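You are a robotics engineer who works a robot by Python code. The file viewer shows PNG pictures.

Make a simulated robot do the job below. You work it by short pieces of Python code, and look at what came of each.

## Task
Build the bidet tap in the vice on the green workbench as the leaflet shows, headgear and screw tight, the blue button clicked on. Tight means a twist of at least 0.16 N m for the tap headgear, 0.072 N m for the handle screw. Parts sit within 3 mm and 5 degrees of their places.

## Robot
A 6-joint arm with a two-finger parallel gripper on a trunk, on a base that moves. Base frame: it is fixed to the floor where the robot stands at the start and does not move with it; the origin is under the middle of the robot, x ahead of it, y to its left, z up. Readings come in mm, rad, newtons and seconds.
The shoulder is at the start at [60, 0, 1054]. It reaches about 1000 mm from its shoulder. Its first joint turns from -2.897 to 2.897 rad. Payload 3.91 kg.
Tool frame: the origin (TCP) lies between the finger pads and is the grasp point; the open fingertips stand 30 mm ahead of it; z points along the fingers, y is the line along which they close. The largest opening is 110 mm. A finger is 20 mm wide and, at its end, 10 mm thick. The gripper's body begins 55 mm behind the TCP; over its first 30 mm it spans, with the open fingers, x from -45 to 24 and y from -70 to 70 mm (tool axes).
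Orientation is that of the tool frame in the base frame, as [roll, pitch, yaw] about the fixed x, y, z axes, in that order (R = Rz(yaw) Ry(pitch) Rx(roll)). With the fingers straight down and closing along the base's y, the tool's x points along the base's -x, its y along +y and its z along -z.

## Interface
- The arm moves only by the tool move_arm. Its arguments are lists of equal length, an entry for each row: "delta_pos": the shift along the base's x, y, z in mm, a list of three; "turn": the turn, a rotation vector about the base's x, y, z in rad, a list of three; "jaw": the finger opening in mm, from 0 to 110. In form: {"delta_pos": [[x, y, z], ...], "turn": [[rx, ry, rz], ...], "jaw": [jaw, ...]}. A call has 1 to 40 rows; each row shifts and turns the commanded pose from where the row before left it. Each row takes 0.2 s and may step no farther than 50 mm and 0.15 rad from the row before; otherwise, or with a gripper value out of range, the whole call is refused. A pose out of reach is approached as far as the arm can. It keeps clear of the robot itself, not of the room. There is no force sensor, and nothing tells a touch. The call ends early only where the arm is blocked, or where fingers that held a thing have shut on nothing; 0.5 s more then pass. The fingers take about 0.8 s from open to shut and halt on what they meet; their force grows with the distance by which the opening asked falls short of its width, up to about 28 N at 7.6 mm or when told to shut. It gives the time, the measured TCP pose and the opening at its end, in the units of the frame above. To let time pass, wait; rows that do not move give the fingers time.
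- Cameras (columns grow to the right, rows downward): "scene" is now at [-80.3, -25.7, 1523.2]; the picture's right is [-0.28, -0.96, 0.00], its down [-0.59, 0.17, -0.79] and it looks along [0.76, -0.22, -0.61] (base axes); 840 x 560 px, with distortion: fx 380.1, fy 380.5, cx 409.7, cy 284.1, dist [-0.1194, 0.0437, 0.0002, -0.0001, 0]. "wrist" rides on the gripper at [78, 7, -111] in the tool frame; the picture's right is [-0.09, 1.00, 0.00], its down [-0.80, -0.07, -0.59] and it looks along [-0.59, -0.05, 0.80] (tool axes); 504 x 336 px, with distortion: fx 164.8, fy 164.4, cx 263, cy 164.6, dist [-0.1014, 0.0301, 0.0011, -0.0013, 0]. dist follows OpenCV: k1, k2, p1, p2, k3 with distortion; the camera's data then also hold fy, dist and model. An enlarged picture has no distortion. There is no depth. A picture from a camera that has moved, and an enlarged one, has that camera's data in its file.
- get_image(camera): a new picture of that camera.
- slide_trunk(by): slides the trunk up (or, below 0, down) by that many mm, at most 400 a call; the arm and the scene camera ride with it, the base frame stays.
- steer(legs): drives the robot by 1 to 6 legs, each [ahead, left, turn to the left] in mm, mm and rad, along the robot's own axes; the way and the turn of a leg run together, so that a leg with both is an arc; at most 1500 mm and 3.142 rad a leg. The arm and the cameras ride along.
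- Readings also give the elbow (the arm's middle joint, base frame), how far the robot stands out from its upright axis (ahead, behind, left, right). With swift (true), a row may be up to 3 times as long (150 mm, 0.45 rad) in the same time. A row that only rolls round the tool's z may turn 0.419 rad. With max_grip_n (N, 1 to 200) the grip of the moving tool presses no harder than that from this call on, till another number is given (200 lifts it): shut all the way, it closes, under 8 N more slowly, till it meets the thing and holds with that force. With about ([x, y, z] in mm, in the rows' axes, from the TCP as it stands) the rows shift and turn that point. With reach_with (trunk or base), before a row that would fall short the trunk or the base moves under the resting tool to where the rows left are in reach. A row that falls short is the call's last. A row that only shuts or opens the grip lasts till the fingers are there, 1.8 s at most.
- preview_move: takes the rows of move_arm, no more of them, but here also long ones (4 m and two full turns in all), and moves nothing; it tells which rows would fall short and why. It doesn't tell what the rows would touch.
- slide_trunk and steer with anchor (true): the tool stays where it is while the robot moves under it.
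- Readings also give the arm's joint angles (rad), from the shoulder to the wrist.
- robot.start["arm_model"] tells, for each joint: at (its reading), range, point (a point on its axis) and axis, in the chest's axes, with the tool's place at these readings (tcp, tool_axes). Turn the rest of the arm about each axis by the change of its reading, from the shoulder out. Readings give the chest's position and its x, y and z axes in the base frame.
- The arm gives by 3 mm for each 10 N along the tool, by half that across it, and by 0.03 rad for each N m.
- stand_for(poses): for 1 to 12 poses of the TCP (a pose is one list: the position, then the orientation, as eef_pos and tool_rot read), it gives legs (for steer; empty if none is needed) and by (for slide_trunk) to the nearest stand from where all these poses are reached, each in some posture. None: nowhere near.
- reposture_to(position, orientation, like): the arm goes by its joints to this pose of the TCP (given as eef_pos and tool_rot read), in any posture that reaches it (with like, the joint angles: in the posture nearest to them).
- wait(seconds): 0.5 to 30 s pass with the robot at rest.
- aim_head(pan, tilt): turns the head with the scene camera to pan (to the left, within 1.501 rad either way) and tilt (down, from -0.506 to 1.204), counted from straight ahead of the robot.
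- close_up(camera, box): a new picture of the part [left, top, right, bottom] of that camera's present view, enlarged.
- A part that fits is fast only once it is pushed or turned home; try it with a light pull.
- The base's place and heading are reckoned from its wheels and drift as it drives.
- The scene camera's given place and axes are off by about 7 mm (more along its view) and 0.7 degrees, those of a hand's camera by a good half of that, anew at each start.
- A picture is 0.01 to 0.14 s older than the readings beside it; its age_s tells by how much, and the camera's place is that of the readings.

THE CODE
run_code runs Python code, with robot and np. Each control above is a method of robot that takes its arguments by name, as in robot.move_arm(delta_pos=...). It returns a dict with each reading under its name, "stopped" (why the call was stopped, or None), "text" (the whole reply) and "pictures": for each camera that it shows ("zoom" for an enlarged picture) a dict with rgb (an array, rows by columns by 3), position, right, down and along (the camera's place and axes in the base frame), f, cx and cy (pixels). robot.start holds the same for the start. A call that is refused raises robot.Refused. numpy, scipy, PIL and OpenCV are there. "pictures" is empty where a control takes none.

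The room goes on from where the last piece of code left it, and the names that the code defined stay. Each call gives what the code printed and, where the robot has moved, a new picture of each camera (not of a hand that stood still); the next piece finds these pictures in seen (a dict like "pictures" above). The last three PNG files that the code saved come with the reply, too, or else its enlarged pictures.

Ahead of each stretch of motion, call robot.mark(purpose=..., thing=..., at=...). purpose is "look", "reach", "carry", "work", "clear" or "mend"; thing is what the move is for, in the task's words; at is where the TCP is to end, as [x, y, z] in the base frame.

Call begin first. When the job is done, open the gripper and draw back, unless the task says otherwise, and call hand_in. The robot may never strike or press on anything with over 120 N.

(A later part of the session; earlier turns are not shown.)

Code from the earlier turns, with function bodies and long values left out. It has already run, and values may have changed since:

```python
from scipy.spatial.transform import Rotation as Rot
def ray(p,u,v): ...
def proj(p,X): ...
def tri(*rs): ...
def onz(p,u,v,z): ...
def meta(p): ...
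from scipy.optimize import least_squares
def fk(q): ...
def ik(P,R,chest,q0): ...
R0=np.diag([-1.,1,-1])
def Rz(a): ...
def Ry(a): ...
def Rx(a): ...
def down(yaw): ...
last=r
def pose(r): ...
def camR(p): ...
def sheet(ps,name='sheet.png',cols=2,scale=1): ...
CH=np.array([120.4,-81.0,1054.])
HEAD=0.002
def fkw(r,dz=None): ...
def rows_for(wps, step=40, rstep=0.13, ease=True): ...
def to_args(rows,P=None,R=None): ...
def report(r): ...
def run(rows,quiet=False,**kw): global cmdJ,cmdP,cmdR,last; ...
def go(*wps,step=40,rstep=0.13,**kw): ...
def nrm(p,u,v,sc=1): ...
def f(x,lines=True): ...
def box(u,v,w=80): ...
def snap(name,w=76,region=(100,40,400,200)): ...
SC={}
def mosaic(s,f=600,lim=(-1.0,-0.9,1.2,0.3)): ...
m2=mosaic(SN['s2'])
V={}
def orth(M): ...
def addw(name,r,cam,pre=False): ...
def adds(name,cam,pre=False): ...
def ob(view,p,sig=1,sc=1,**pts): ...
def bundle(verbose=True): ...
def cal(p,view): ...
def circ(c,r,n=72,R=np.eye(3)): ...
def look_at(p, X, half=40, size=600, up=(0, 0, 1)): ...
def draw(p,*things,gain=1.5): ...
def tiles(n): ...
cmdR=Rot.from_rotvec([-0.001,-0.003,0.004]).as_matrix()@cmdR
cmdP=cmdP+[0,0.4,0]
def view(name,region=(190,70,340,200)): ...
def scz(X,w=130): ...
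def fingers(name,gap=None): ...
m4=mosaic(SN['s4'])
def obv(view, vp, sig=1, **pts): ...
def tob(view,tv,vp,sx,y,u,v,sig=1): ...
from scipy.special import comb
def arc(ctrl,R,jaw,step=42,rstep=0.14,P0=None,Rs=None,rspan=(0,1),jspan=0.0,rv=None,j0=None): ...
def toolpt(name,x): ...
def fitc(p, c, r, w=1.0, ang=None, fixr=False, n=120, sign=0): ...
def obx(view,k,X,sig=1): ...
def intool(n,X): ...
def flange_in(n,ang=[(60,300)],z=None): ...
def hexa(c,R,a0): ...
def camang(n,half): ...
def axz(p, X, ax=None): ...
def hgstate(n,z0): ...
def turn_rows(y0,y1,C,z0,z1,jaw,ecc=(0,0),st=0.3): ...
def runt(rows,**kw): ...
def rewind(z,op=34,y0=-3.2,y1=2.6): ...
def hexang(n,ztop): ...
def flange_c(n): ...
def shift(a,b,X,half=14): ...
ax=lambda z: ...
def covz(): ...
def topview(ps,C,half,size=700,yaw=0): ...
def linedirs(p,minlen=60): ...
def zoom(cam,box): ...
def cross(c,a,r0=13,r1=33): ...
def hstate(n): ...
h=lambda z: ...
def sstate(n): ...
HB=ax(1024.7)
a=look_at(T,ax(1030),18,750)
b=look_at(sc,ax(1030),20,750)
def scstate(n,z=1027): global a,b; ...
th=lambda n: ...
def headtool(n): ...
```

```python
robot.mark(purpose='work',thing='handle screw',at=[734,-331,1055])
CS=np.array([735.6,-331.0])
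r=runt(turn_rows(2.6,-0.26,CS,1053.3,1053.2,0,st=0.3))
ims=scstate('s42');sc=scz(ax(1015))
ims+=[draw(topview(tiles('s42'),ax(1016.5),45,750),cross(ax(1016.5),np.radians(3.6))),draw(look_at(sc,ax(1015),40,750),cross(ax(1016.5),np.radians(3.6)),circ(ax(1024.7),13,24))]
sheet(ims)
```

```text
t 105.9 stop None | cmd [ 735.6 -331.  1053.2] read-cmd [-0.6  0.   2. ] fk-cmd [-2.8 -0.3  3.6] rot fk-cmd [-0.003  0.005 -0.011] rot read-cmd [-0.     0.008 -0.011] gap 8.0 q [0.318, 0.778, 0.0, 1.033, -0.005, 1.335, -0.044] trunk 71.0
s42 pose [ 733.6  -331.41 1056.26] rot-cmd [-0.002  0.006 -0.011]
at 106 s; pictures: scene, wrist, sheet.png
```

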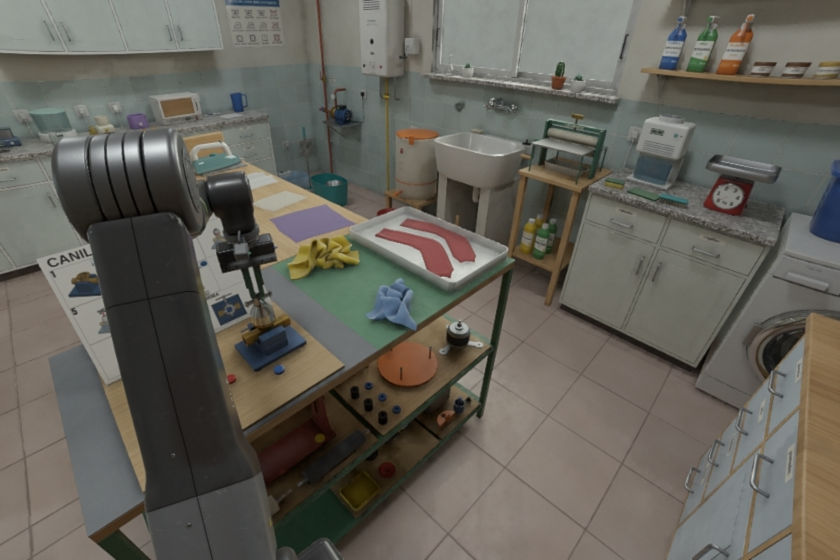

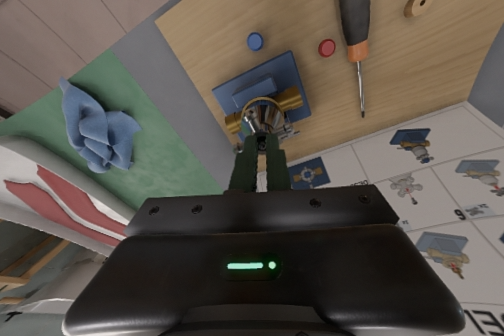

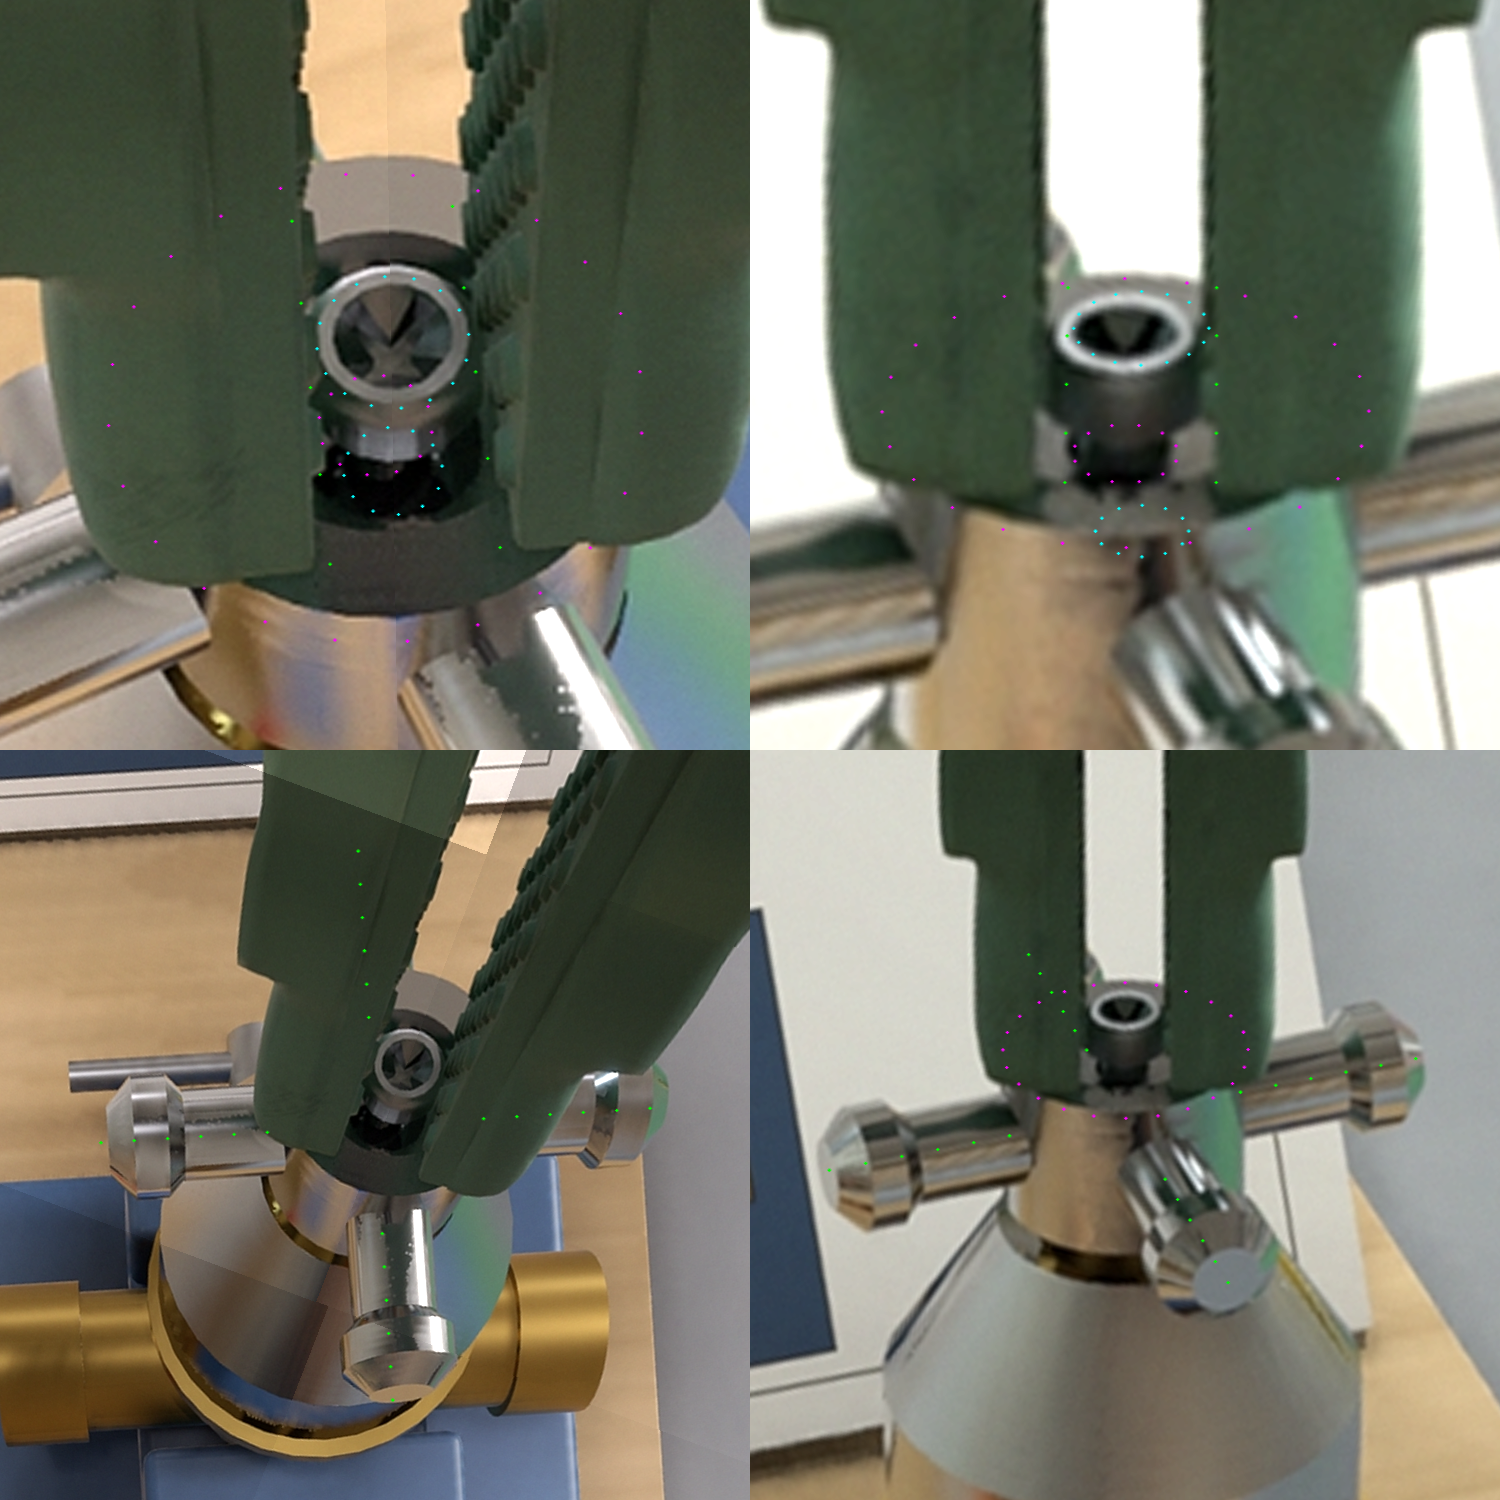

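```python
r=runt(turn_rows(-0.26,-1.83,CS,1053.2,1053.5,0,st=0.33))
T=view('s43');Gs=[scz(V['s43']['P']+[0,0,95],170),scz(V['s43']['P']+[0,0,130],260)]
r=runt(turn_rows(-1.83,-3.2,CS,1053.5,1053.6,0,st=0.35))
sheet(scstate('s44'))
grid=np.array([[x,0,z] for x in range(-60,121,20) for z in range(-220,41,20)],float)
g=look_at([Gs[1],Gs[0]],V['s43']['P']+[0,0,95],150,1000)
sheet([draw(g,toolpt('s43',grid),toolpt('s43',[[0,0,0],[77,8,-108]]),toolpt('s43',[[x,y,z] for x in (-45,24) for y in (-70,70) for z in (-55,-85)]),gain=2.2)],'b.png',cols=1)
```

```text
t 107.3 stop None | cmd [ 735.6 -331.  1053.5] read-cmd [0.  1.4 0.5] fk-cmd [-2.4  0.1  3.2] rot fk-cmd [ 0.007 -0.    -0.013] rot read-cmd [ 0.008  0.002 -0.011] gap 8.0 q [0.321, 0.778, 0.0, 1.031, 0.007, 1.335, 1.522] trunk 71.0
s43 pose [ 733.83 -330.4  1055.92] rot-cmd [ 0.007  0.    -0.012]
t 108.6 stop None | cmd [ 735.6 -331.  1053.6] read-cmd [0.  1.3 0.2] fk-cmd [-2.5 -0.   2.9] rot fk-cmd [-0.002 -0.009 -0.014] rot read-cmd [ 0.    -0.007 -0.013] gap 8.0 q [0.319, 0.773, 0.0, 1.042, 0.0, 1.318, 2.897] trunk 71.0
s44 pose [ 734.05 -330.69 1055.76] rot-cmd [-0.001 -0.008 -0.014]
at 109 s; pictures: scene, wrist, sheet.png, b.png
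```

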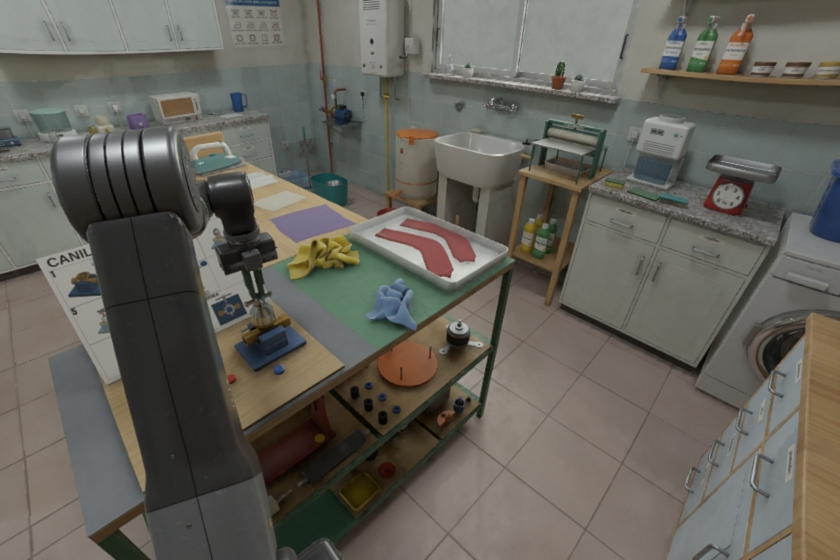

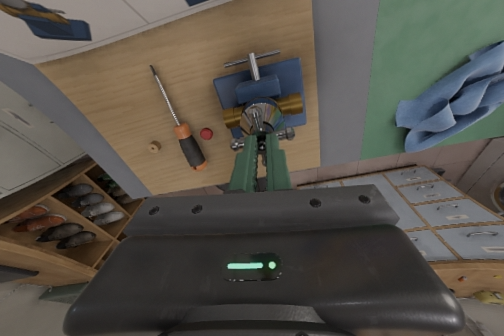

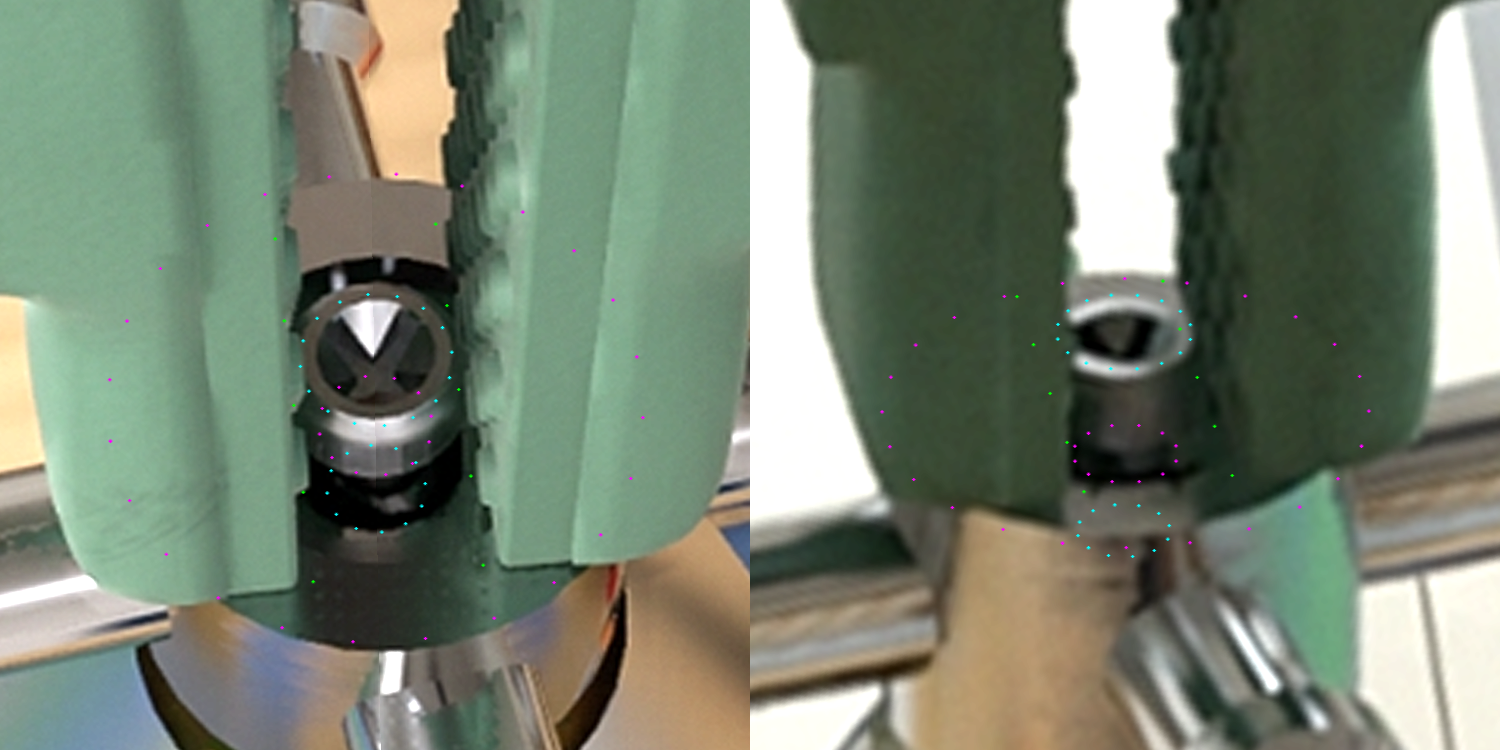

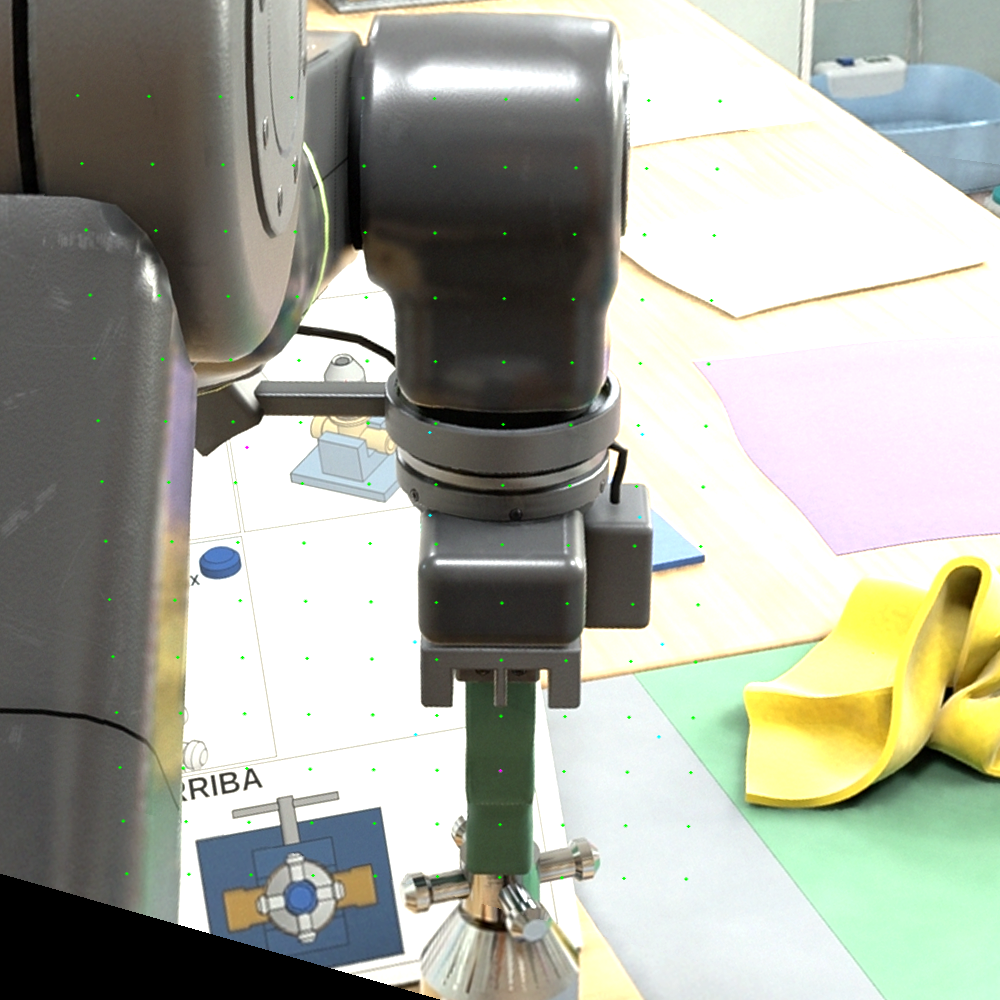

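```python
def fstroke(z):
    rows=[(cmdP.copy(),cmdR,15)]+turn_rows(-3.2,2.6,CS,z+2,z,15,st=0.39)
    rows.append((rows[-1][0],down(2.6),0));runt(rows)
    return runt(turn_rows(2.6,-3.2,CS,z-0.2,z-1.0,0,st=0.37))
r=fstroke(1055.0)
ims=scstate('s45');sc=scz(ax(1015))
ims+=[draw(topview(tiles('s45'),ax(1016.5),45,750),cross(ax(1016.5),np.radians(3.6))),draw(look_at(sc,ax(1015),40,750),cross(ax(1016.5),np.radians(3.6)),circ(ax(1024.7),13,24))]
sheet(ims)
```

```text
refused: row 2 steps farther than a row can; nothing moved
t 113.1 stop None | cmd [ 735.6 -331.  1055. ] read-cmd [-1.5  0.1  0.3] fk-cmd [-2.7  0.1  2.1] rot fk-cmd [-0.003 -0.001 -0.009] rot read-cmd [-0.005 -0.    -0.008] gap 7.6 q [0.318, 0.775, 0.0, 1.037, -0.003, 1.328, -2.906] trunk 71.0
t 116.8 stop None | cmd [ 735.6 -331.  1054. ] read-cmd [-2.1  0.7  0.5] fk-cmd [-2.5  0.2  2.6] rot fk-cmd [-0.004 -0.007 -0.012] rot read-cmd [-0.003 -0.005 -0.013] gap 7.6 q [0.318, 0.773, 0.0, 1.042, -0.002, 1.319, 2.897] trunk 71.0
s45 pose [ 733.39 -330.79 1055.91] rot-cmd [-0.004 -0.006 -0.013]
at 117 s; pictures: scene, wrist, sheet.png
```

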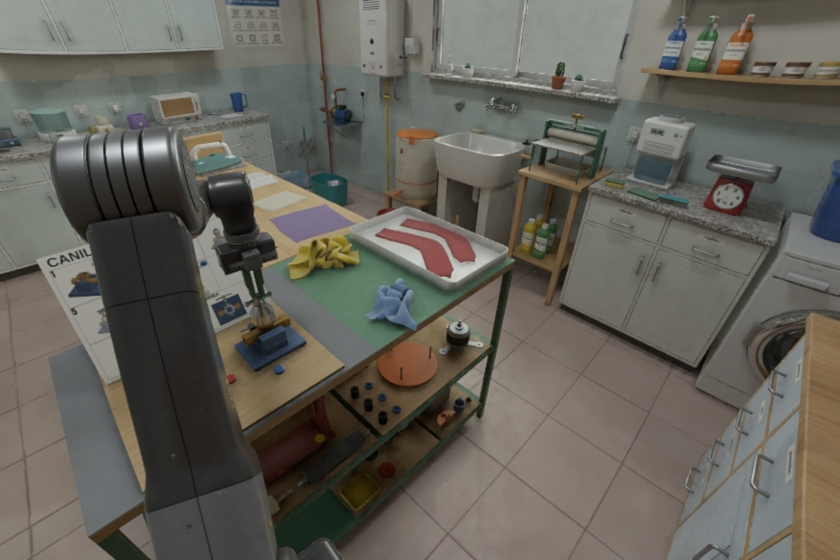

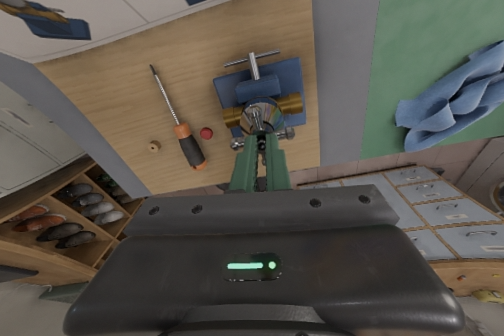

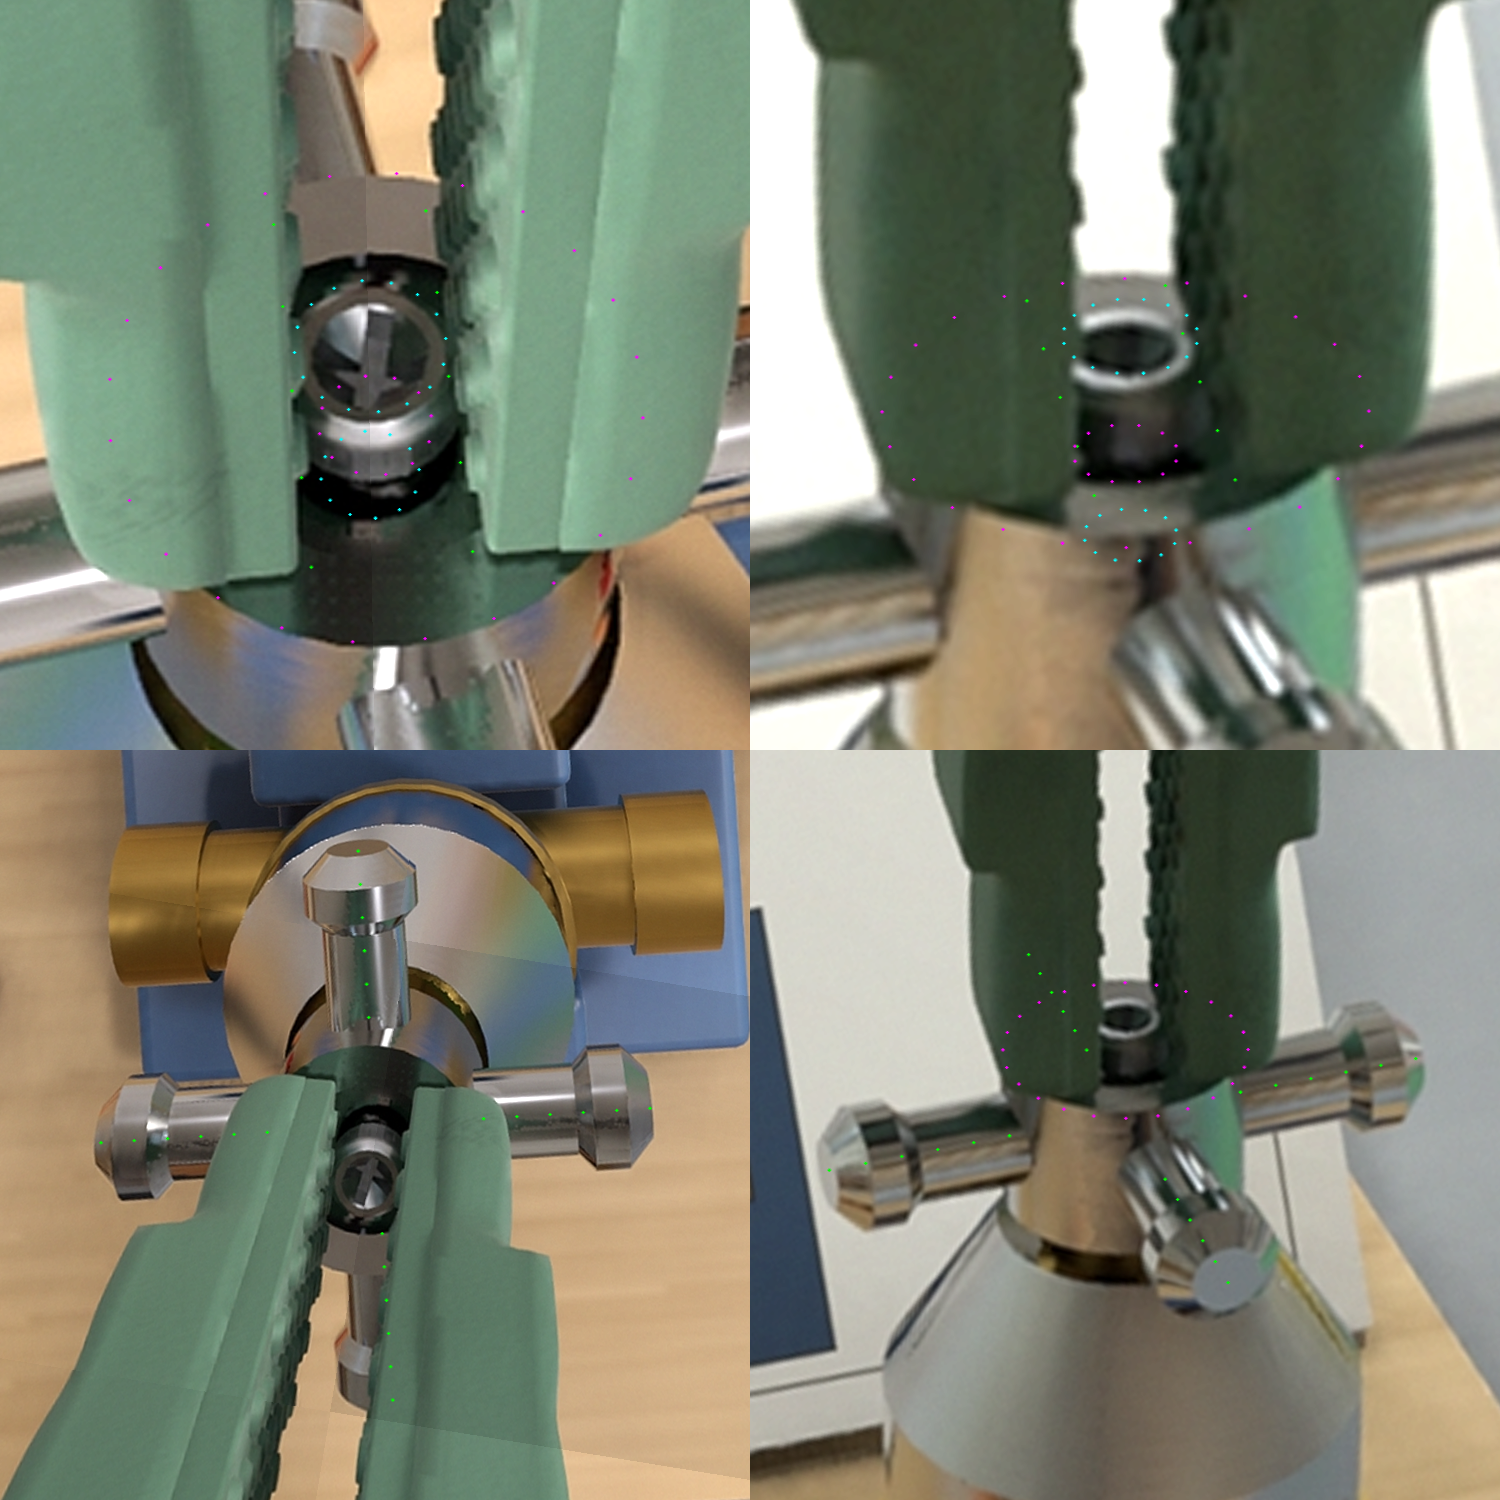

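```python
z=1054.7
rows=[(cmdP.copy(),cmdR,15)]+turn_rows(-3.2,-1.65,CS,cmdP[2],z+2,15,st=0.39)+turn_rows(-1.65,2.6,CS,z+2,z,15,st=0.39)
rows.append((rows[-1][0],down(2.6),0));r=run(rows,max_grip_n=12)
r=run(turn_rows(2.6,-3.2,CS,z-0.1,z-0.8,0,st=0.37))
ims=scstate('s46');sc=scz(ax(1015))
T=view('s46',(110,30,400,200))
ims+=[draw(topview(T,ax(1028),8,750),gain=2.5),draw(look_at(sc,ax(1015),40,750),cross(ax(1016.5),np.radians(3.6)),circ(ax(1024.7),13,24))]
sheet(ims)
VV={}
ims=[]
for n in ('s35','s28','s8','s46'):
    VV[n,'t']=look_at(tiles(n),[818,-164,880],14,400);ims.append(draw(VV[n,'t'],gain=2))
for n in ('s35','s28','s8','s46'):
    VV[n,'j']=look_at(tiles(n),[722,-171,884],22,400);ims.append(draw(VV[n,'j'],gain=1.6))
for n in ('s29','s4','s5','s3'):
    VV[n,'b']=look_at(tiles(n),[632,-177,886],28,400);ims.append(draw(VV[n,'b'],gain=1.6))
sheet(ims,'b.png',cols=4)
```

```text
t 121.5 stop None | cmd [ 735.6 -331.  1054.7] read-cmd [-0.9 -0.3  0.5] fk-cmd [-2.2  0.1  3.7] rot fk-cmd [-0.002 -0.001 -0.012] rot read-cmd [ 0.002  0.001 -0.01 ] gap 7.9 q [0.318, 0.775, 0.0, 1.033, -0.002, 1.332, -2.904] trunk 71.0
t 125.1 stop None | cmd [ 735.6 -331.  1053.9] read-cmd [-0.8 -0.3  1.2] fk-cmd [-2.5  0.4  3.6] rot fk-cmd [ 0.001 -0.002 -0.013] rot read-cmd [ 0.002 -0.001 -0.013] gap 8.0 q [0.319, 0.775, 0.0, 1.035, 0.002, 1.33, 2.896] trunk 71.0
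s46 pose [ 733.93 -330.85 1056.9 ] rot-cmd [ 0.001 -0.002 -0.013]
s46 pose [ 733.93 -330.85 1056.9 ] rot-cmd [ 0.001 -0.002 -0.013]
at 125 s; pictures: scene, wrist, sheet.png, b.png
```

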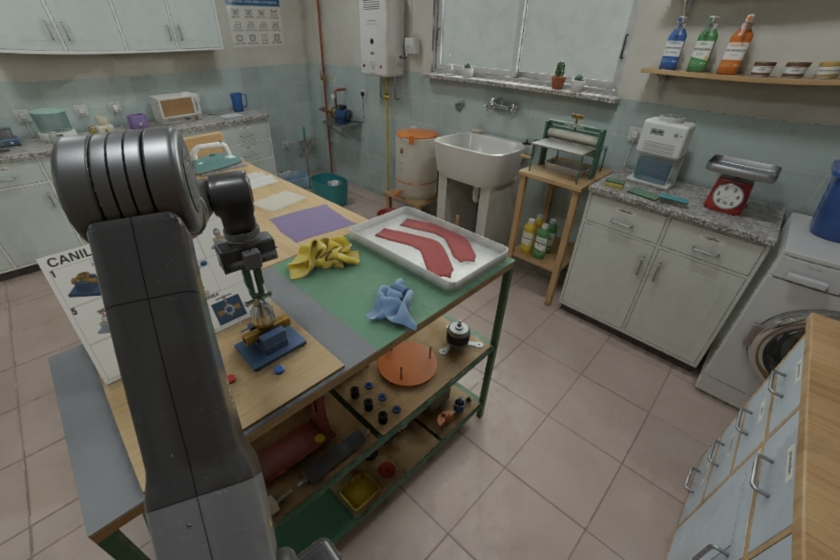

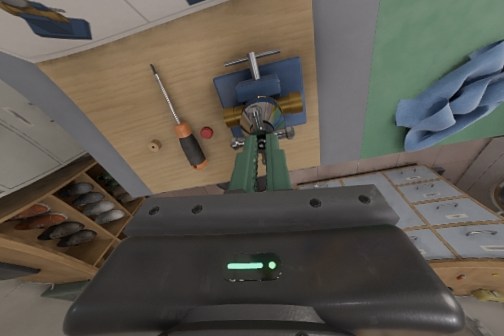

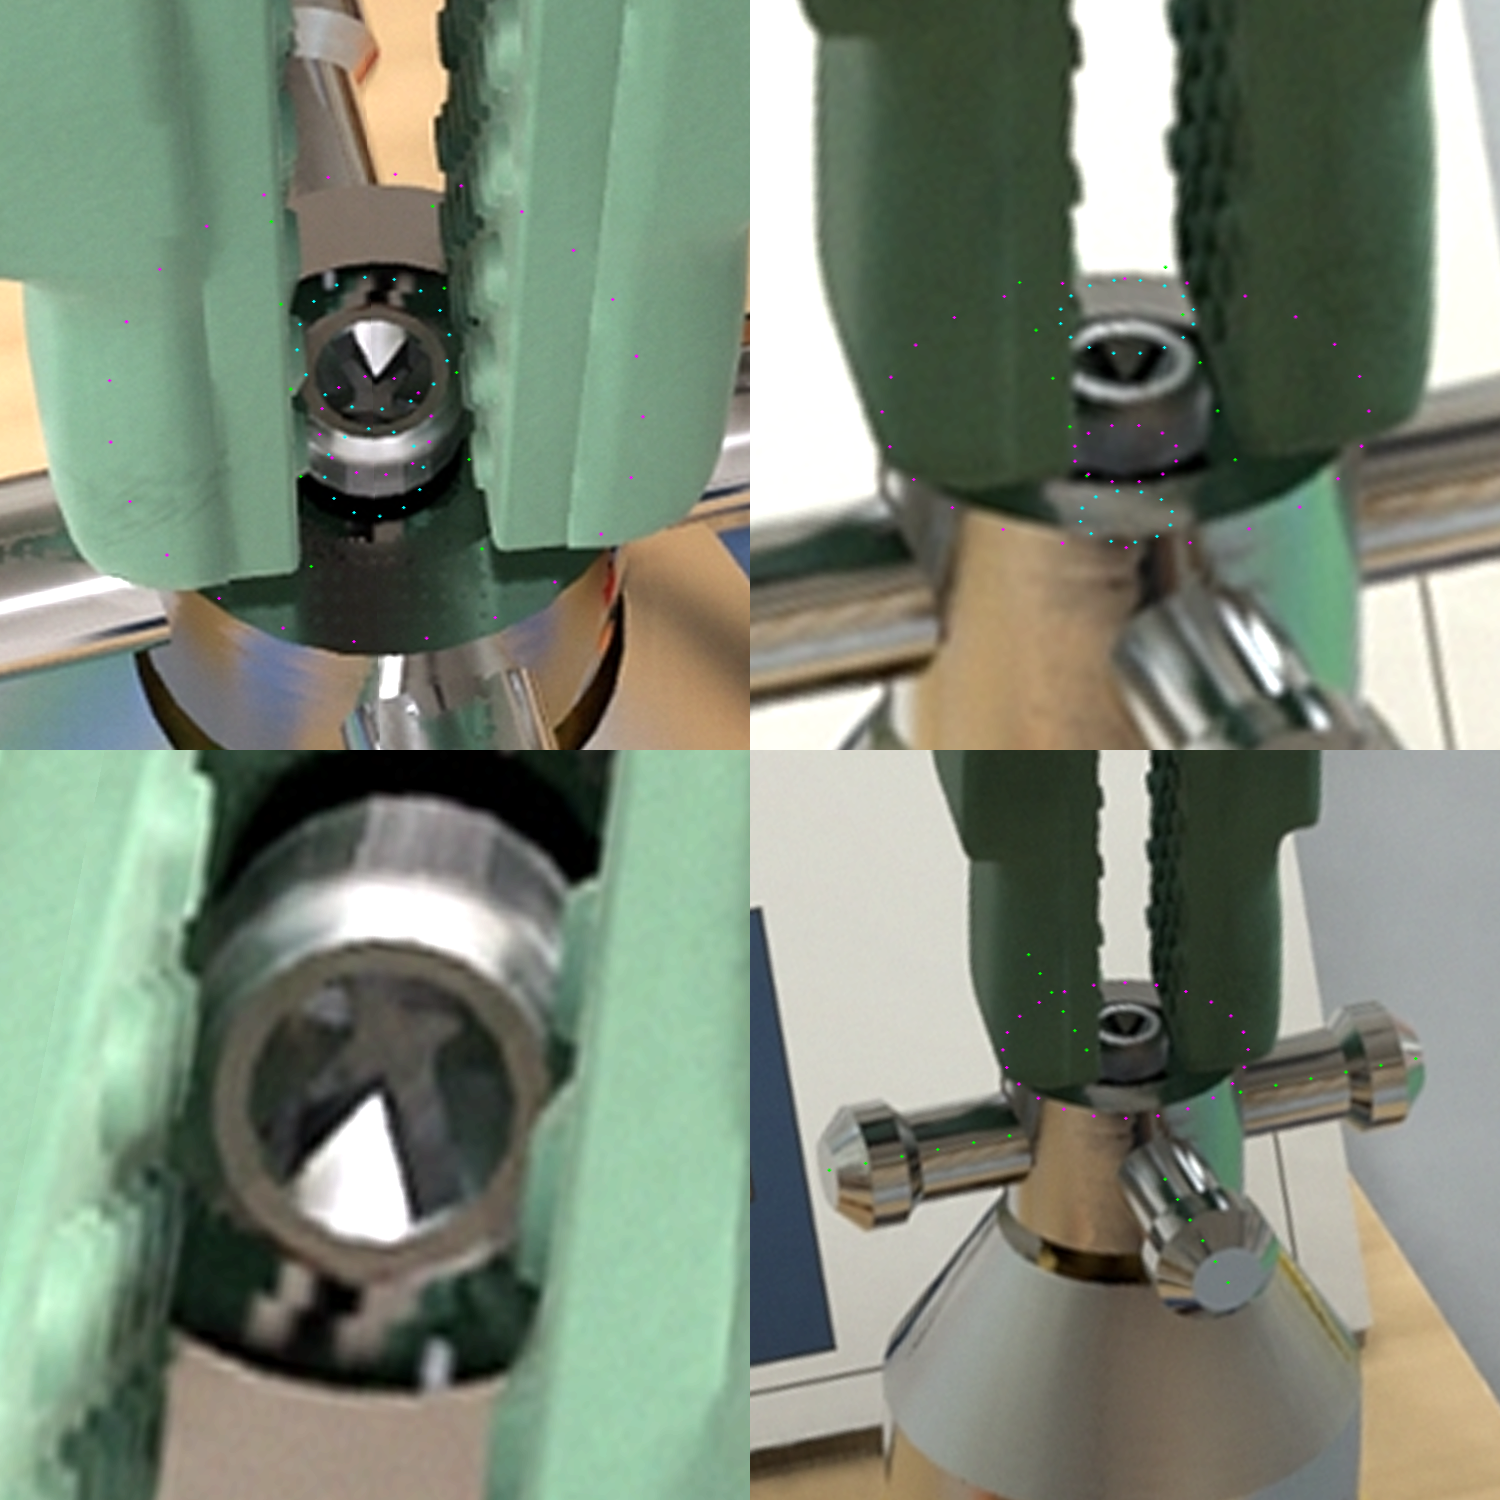

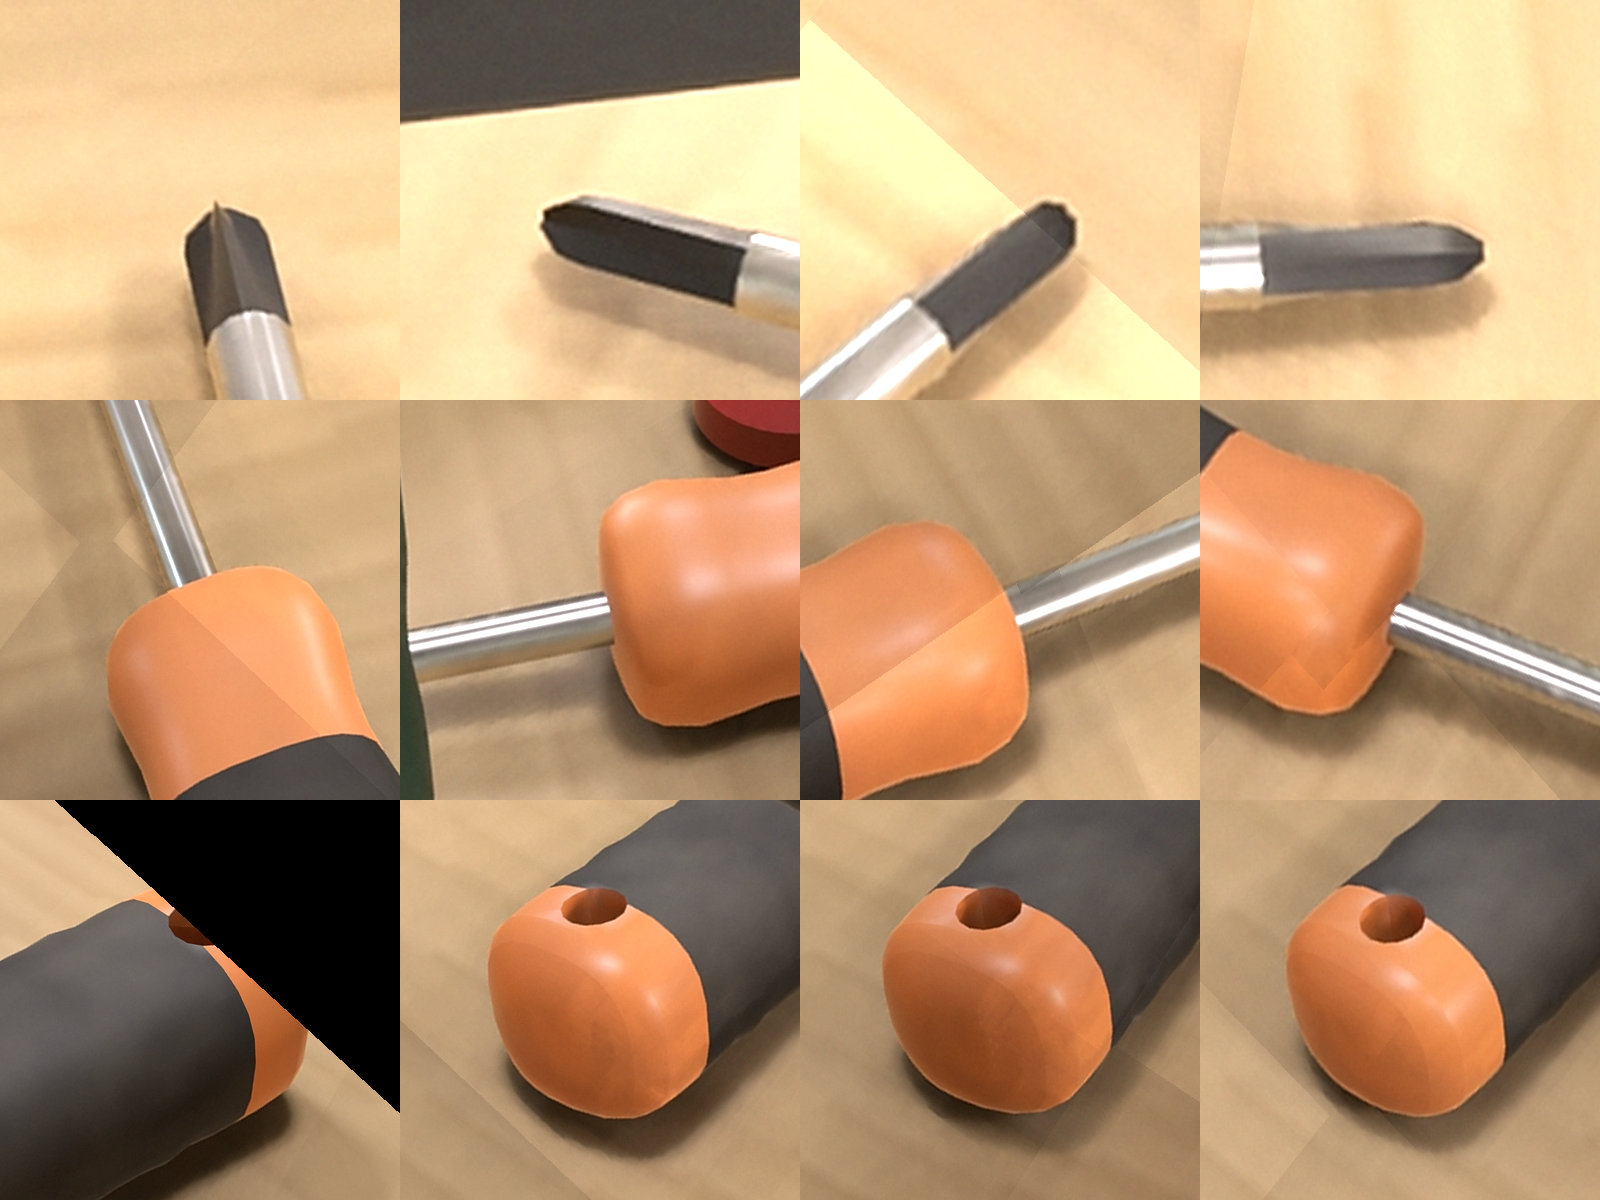

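```python
Dt,e=tri(ray(VV['s28','t'],141,222),ray(VV['s8','t'],268,207),ray(VV['s46','t'],285,254),ray(VV['s35','t'],218,215));print('tip',Dt,e)
Dj,e=tri(ray(VV['s28','j'],213,219),ray(VV['s8','j'],210,206),ray(VV['s46','j'],194,213));print('junction',Dj,e)
Dh,e=tri(ray(VV['s4','b'],194,107),ray(VV['s5','b'],189,108),ray(VV['s3','b'],192,118),ray(cal(m2,'s2'),637.5,377));print('hole',Dh,e)
dv=(Dt-Dj)/np.linalg.norm(Dt-Dj);print(dv,np.degrees(np.arctan2(dv[1],dv[0])),np.degrees(np.arcsin(dv[2])))
print('axis at hole',Dj+dv*((Dh-Dj)@dv))
def prof(s,w,hh=None,n=24):
    hh=w if hh is None else hh;t=np.linspace(0,2*np.pi,n,endpoint=False);e2=np.cross([0,0,1],dv);e2/=np.linalg.norm(e2);e3=np.cross(dv,e2)
    f=lambda x:np.sign(x)*np.abs(x)**0.7
    return Dj+dv*s+np.outer(f(np.cos(t))*w,e2)+np.outer(f(np.sin(t))*hh,e3)
ims=[]
for pp in (tiles('s35'),tiles('s4'),tiles('s2'),tiles('s23'),tiles('s8'),SC['s28'][0]):
    ims.append(draw(look_at(pp,[645,-176,886],42,500),prof(-86,16),prof(-100,11),np.array([Dj+dv*s for s in range(-100,0,10)])))
sheet(ims,cols=3)
q=cal(m4,'s4');print('board edge',onz(q,601,270,870),onz(q,1200,167,870),'bench edge',onz(q,601,218,862),onz(q,1200,112,862), 'board foot',onz(q,601,262,862))
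```

```text
tip [ 823.71  -165.235  874.353] [0.41, 0.76, 0.27, 0.67]
junction [ 721.752 -170.867  881.526] [1.22, 1.53, 0.55]
hole [ 634.333 -173.403  900.012] [0.26, 0.29, 0.14, 0.11]
[ 0.996  0.055 -0.07 ] 3.161851448917275 -4.017943931363998
axis at hole [ 633.598 -175.737  887.727]
board edge [ 560.948 -283.06   870.   ] [ 551.704 -136.767  870.   ] bench edge [ 549.993 -281.968  862.   ] [ 541.107 -135.668  862.   ] board foot [ 560.683 -282.974  862.   ]
at 125 s; pictures: sheet.png
```

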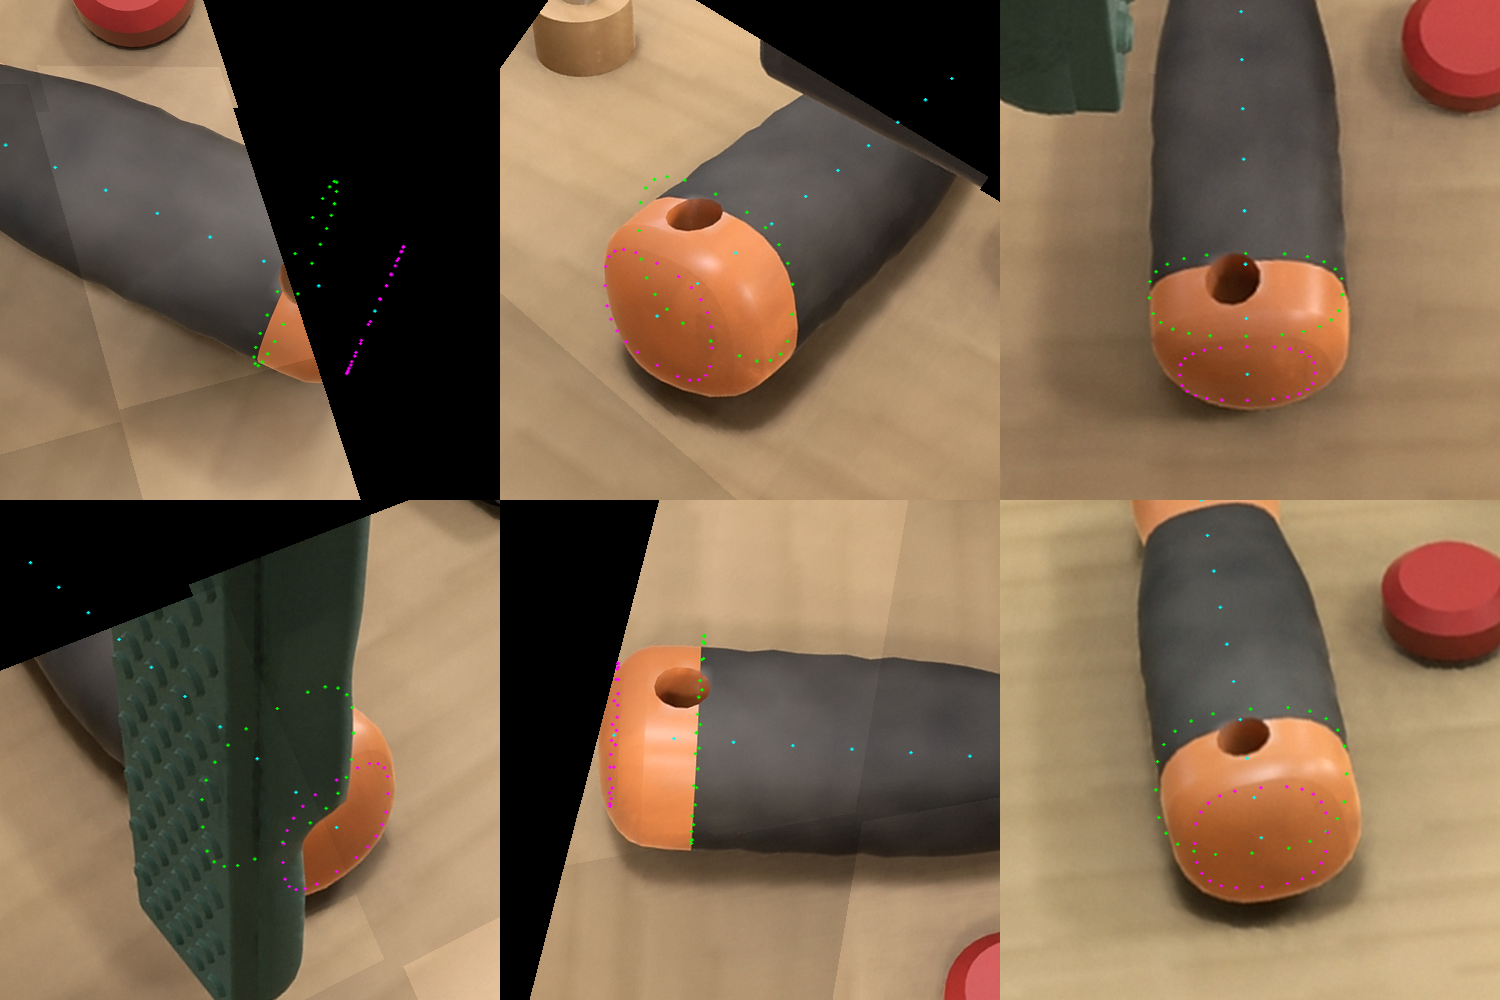

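```python
hd=np.radians(3.1);tht=np.radians(22)
RG=Rz(hd)@Ry(-(np.pi/2-tht))@R0
Xc=np.array([646,-175.0,887.8]);PG=Xc-RG@[0,0,14];print(PG,RG)
PPRE=PG+np.array([-22,-1.2,48])
def ikw(P,R,q0,dz=0): return ik(Rz(-HEAD)@(np.array(P)-CH-[0,0,dz]),Rz(-HEAD)@R,np.zeros(3),q0)[0]
qg=ikw(PG,RG,[0.1,0.9,0,2.2,-0.1,-1.2,0]);qpre=ikw(PPRE,RG,qg);print(qg,qpre)
q0=ikw([725,-322,1100],down(-3.2),last['joint angles'])
def pathq(q0,q1,pts,n=9,dz=0):
    for s in np.linspace(0,1,n):
        p,R,J=fk(q0+(q1-q0)*s);print(round(s,2),[(CH+[0,0,dz]+p+R@np.array(x,float)).round(0).tolist() for x in pts],'wrist',(CH+J[5]).round(0))
pathq(q0,qpre,[[0,0,30],[-45,0,-60]])
g=look_at(scz(V['s46']['P']+[0,0,60],150),V['s46']['P']+[0,0,70],80,800)
sheet([draw(g,toolpt('s46',[[-45,y,z] for y in range(-30,31,10) for z in (-55,-65,-75)]),toolpt('s46',[[-24,y,-55] for y in range(-70,71,10)]),gain=2.2)],cols=1)
```

```text
[ 633.038 -175.702  893.044] [[-0.374 -0.054  0.926]
 [-0.02   0.999  0.05 ]
 [-0.927  0.    -0.375]]
[ 0.155  1.006  0.     2.201 -0.202 -1.251 -0.014] [ 0.174  0.841  0.     2.289 -0.227 -1.176  0.003]
0.0 [[725.0, -323.0, 1070.0], [680.0, -320.0, 1160.0]] wrist [ 725. -323. 1305.]
0.12 [[743.0, -324.0, 1012.0], [689.0, -333.0, 1096.0]] wrist [ 712. -309. 1244.]
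0.25 [[753.0, -320.0, 963.0], [696.0, -340.0, 1044.0]] wrist [ 689. -292. 1188.]
0.38 [[754.0, -309.0, 926.0], [699.0, -337.0, 1005.0]] wrist [ 659. -275. 1138.]
0.5 [[747.0, -291.0, 900.0], [696.0, -322.0, 981.0]] wrist [ 620. -256. 1095.]
0.62 [[732.0, -266.0, 887.0], [684.0, -295.0, 971.0]] wrist [ 576. -238. 1061.]
0.75 [[708.0, -237.0, 888.0], [659.0, -260.0, 973.0]] wrist [ 527. -220. 1036.]
0.88 [[677.0, -206.0, 902.0], [621.0, -220.0, 985.0]] wrist [ 475. -203. 1022.]
1.0 [[639.0, -176.0, 930.0], [572.0, -180.0, 1005.0]] wrist [ 421. -188. 1018.]
at 125 s; pictures: sheet.png
```

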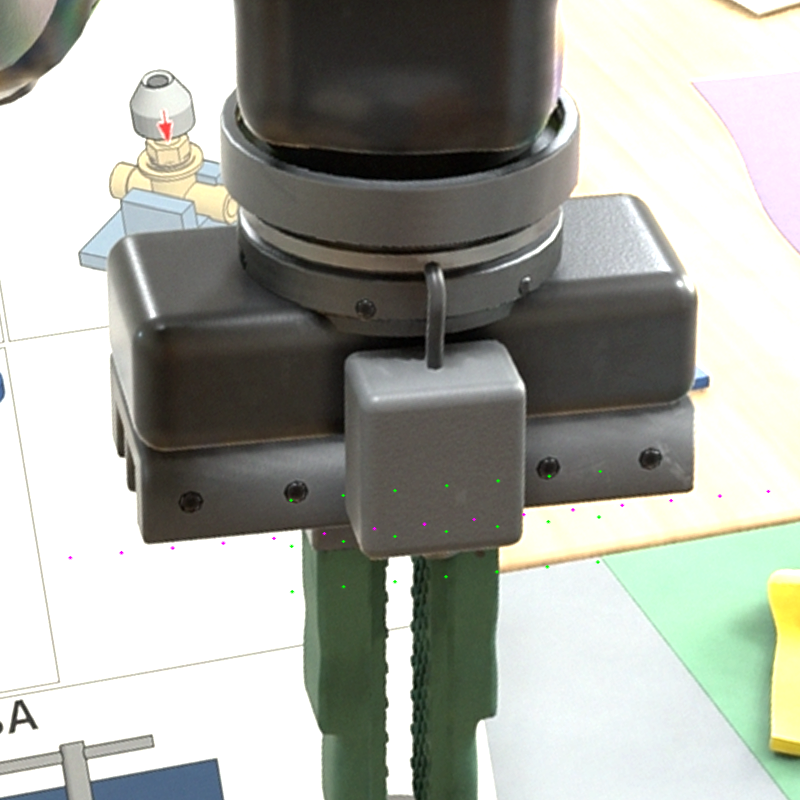

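```python
cmdR=Rz(-0.011)@cmdR;cmdP=cmdP+[-1.4,0.1,1.7]
def fkq(q,dz=0):
    p,R,_=fk(q);return Rz(HEAD)@p+CH+[0,0,dz],Rz(HEAD)@R
def bez(C,t):
    C=np.array(C,float);n=len(C)-1;return sum(comb(n,k)*(t**k*(1-t)**(n-k))*C[k] for k in range(n+1))
def ramp(t,a,b): return float(np.clip((t-a)/(b-a),0,1))
def wpath(C,qa,qb,fp,f5,f7,dz=0,n=120):
    out=[];x=qa[[0,1,3]].copy();sa=qa[1]+qa[3]+qa[5];sb=qb[1]+qb[3]+qb[5]
    for t in np.linspace(0,1,n):
        P=bez(C,t);S=sa+(sb-sa)*fp(t);mk=lambda x:np.array([x[0],x[1],0,x[2],f5(t),S-x[1]-x[2],qa[6]+(qb[6]-qa[6])*f7(t)])
        x=least_squares(lambda x:fkq(mk(x),dz)[0]-P,x).x;q=mk(x);out.append((P,orth(fkq(q,dz)[1]),q))
    return out
def resample(path,jaw,step=40,rstep=0.14):
    from scipy.spatial.transform import Slerp
    P=np.array([p[0] for p in path]);Rr=Rot.from_matrix([p[1] for p in path]);Q=np.array([p[2] for p in path])
    c=np.r_[0,np.cumsum(np.maximum(np.linalg.norm(np.diff(P,axis=0),axis=1)/step,(Rr[1:]*Rr[:-1].inv()).magnitude()/rstep)+1e-9)]
    N=int(np.ceil(c[-1]));sl=Slerp(c,Rr);cs=np.minimum(c[-1]*np.arange(1,N+1)/N,c[-1])
    return [(np.array([np.interp(k,c,P[:,i]) for i in range(3)]),sl(k).as_matrix(),jaw) for k in cs],np.array([[np.interp(k,c,Q[:,i]) for i in range(7)] for k in cs])
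P1=cmdP+[0,0,14];qa=ikw(P1,cmdR,last['joint angles'])
path=wpath([P1,[715,-315,1130],[600,-190,1060],PPRE],qa,qpre,lambda t:ramp(t,0.1,1),lambda t:qa[4]*(1-ramp(t,0,0.3))+qpre[4]*ramp(t,0.68,1),lambda t:ramp(t,0.02,0.92))
rows,Q=resample(path,52);print(len(rows));print(Q[:,[4,5,6]].round(2).tolist())
rows=[(cmdP.copy(),cmdR,18),(P1,cmdR,30)]+rows
print(robot.preview_move(**to_args(rows))['text'])
```

```text
26
[[-0.0, 1.37, 2.77], [-0.0, 1.38, 2.64], [-0.0, 1.31, 2.52], [-0.0, 1.24, 2.4], [-0.0, 1.17, 2.28], [-0.0, 1.1, 2.17], [-0.0, 1.02, 2.05], [0.0, 0.94, 1.93], [0.0, 0.86, 1.81], [0.0, 0.78, 1.7], [0.0, 0.7, 1.58], [0.0, 0.61, 1.46], [0.0, 0.52, 1.35], [0.0, 0.43, 1.23], [0.0, 0.34, 1.12], [0.0, 0.24, 1.0], [0.0, 0.13, 0.89], [-0.0, 0.02, 0.77], [-0.02, -0.08, 0.67], [-0.04, -0.19, 0.57], [-0.07, -0.3, 0.47], [-0.09, -0.43, 0.36], [-0.11, -0.56, 0.25], [-0.14, -0.7, 0.14], [-0.17, -0.84, 0.02], [-0.23, -1.18, 0.0]]
every row is in reach
at 125 s; pictures: scene, wrist
```

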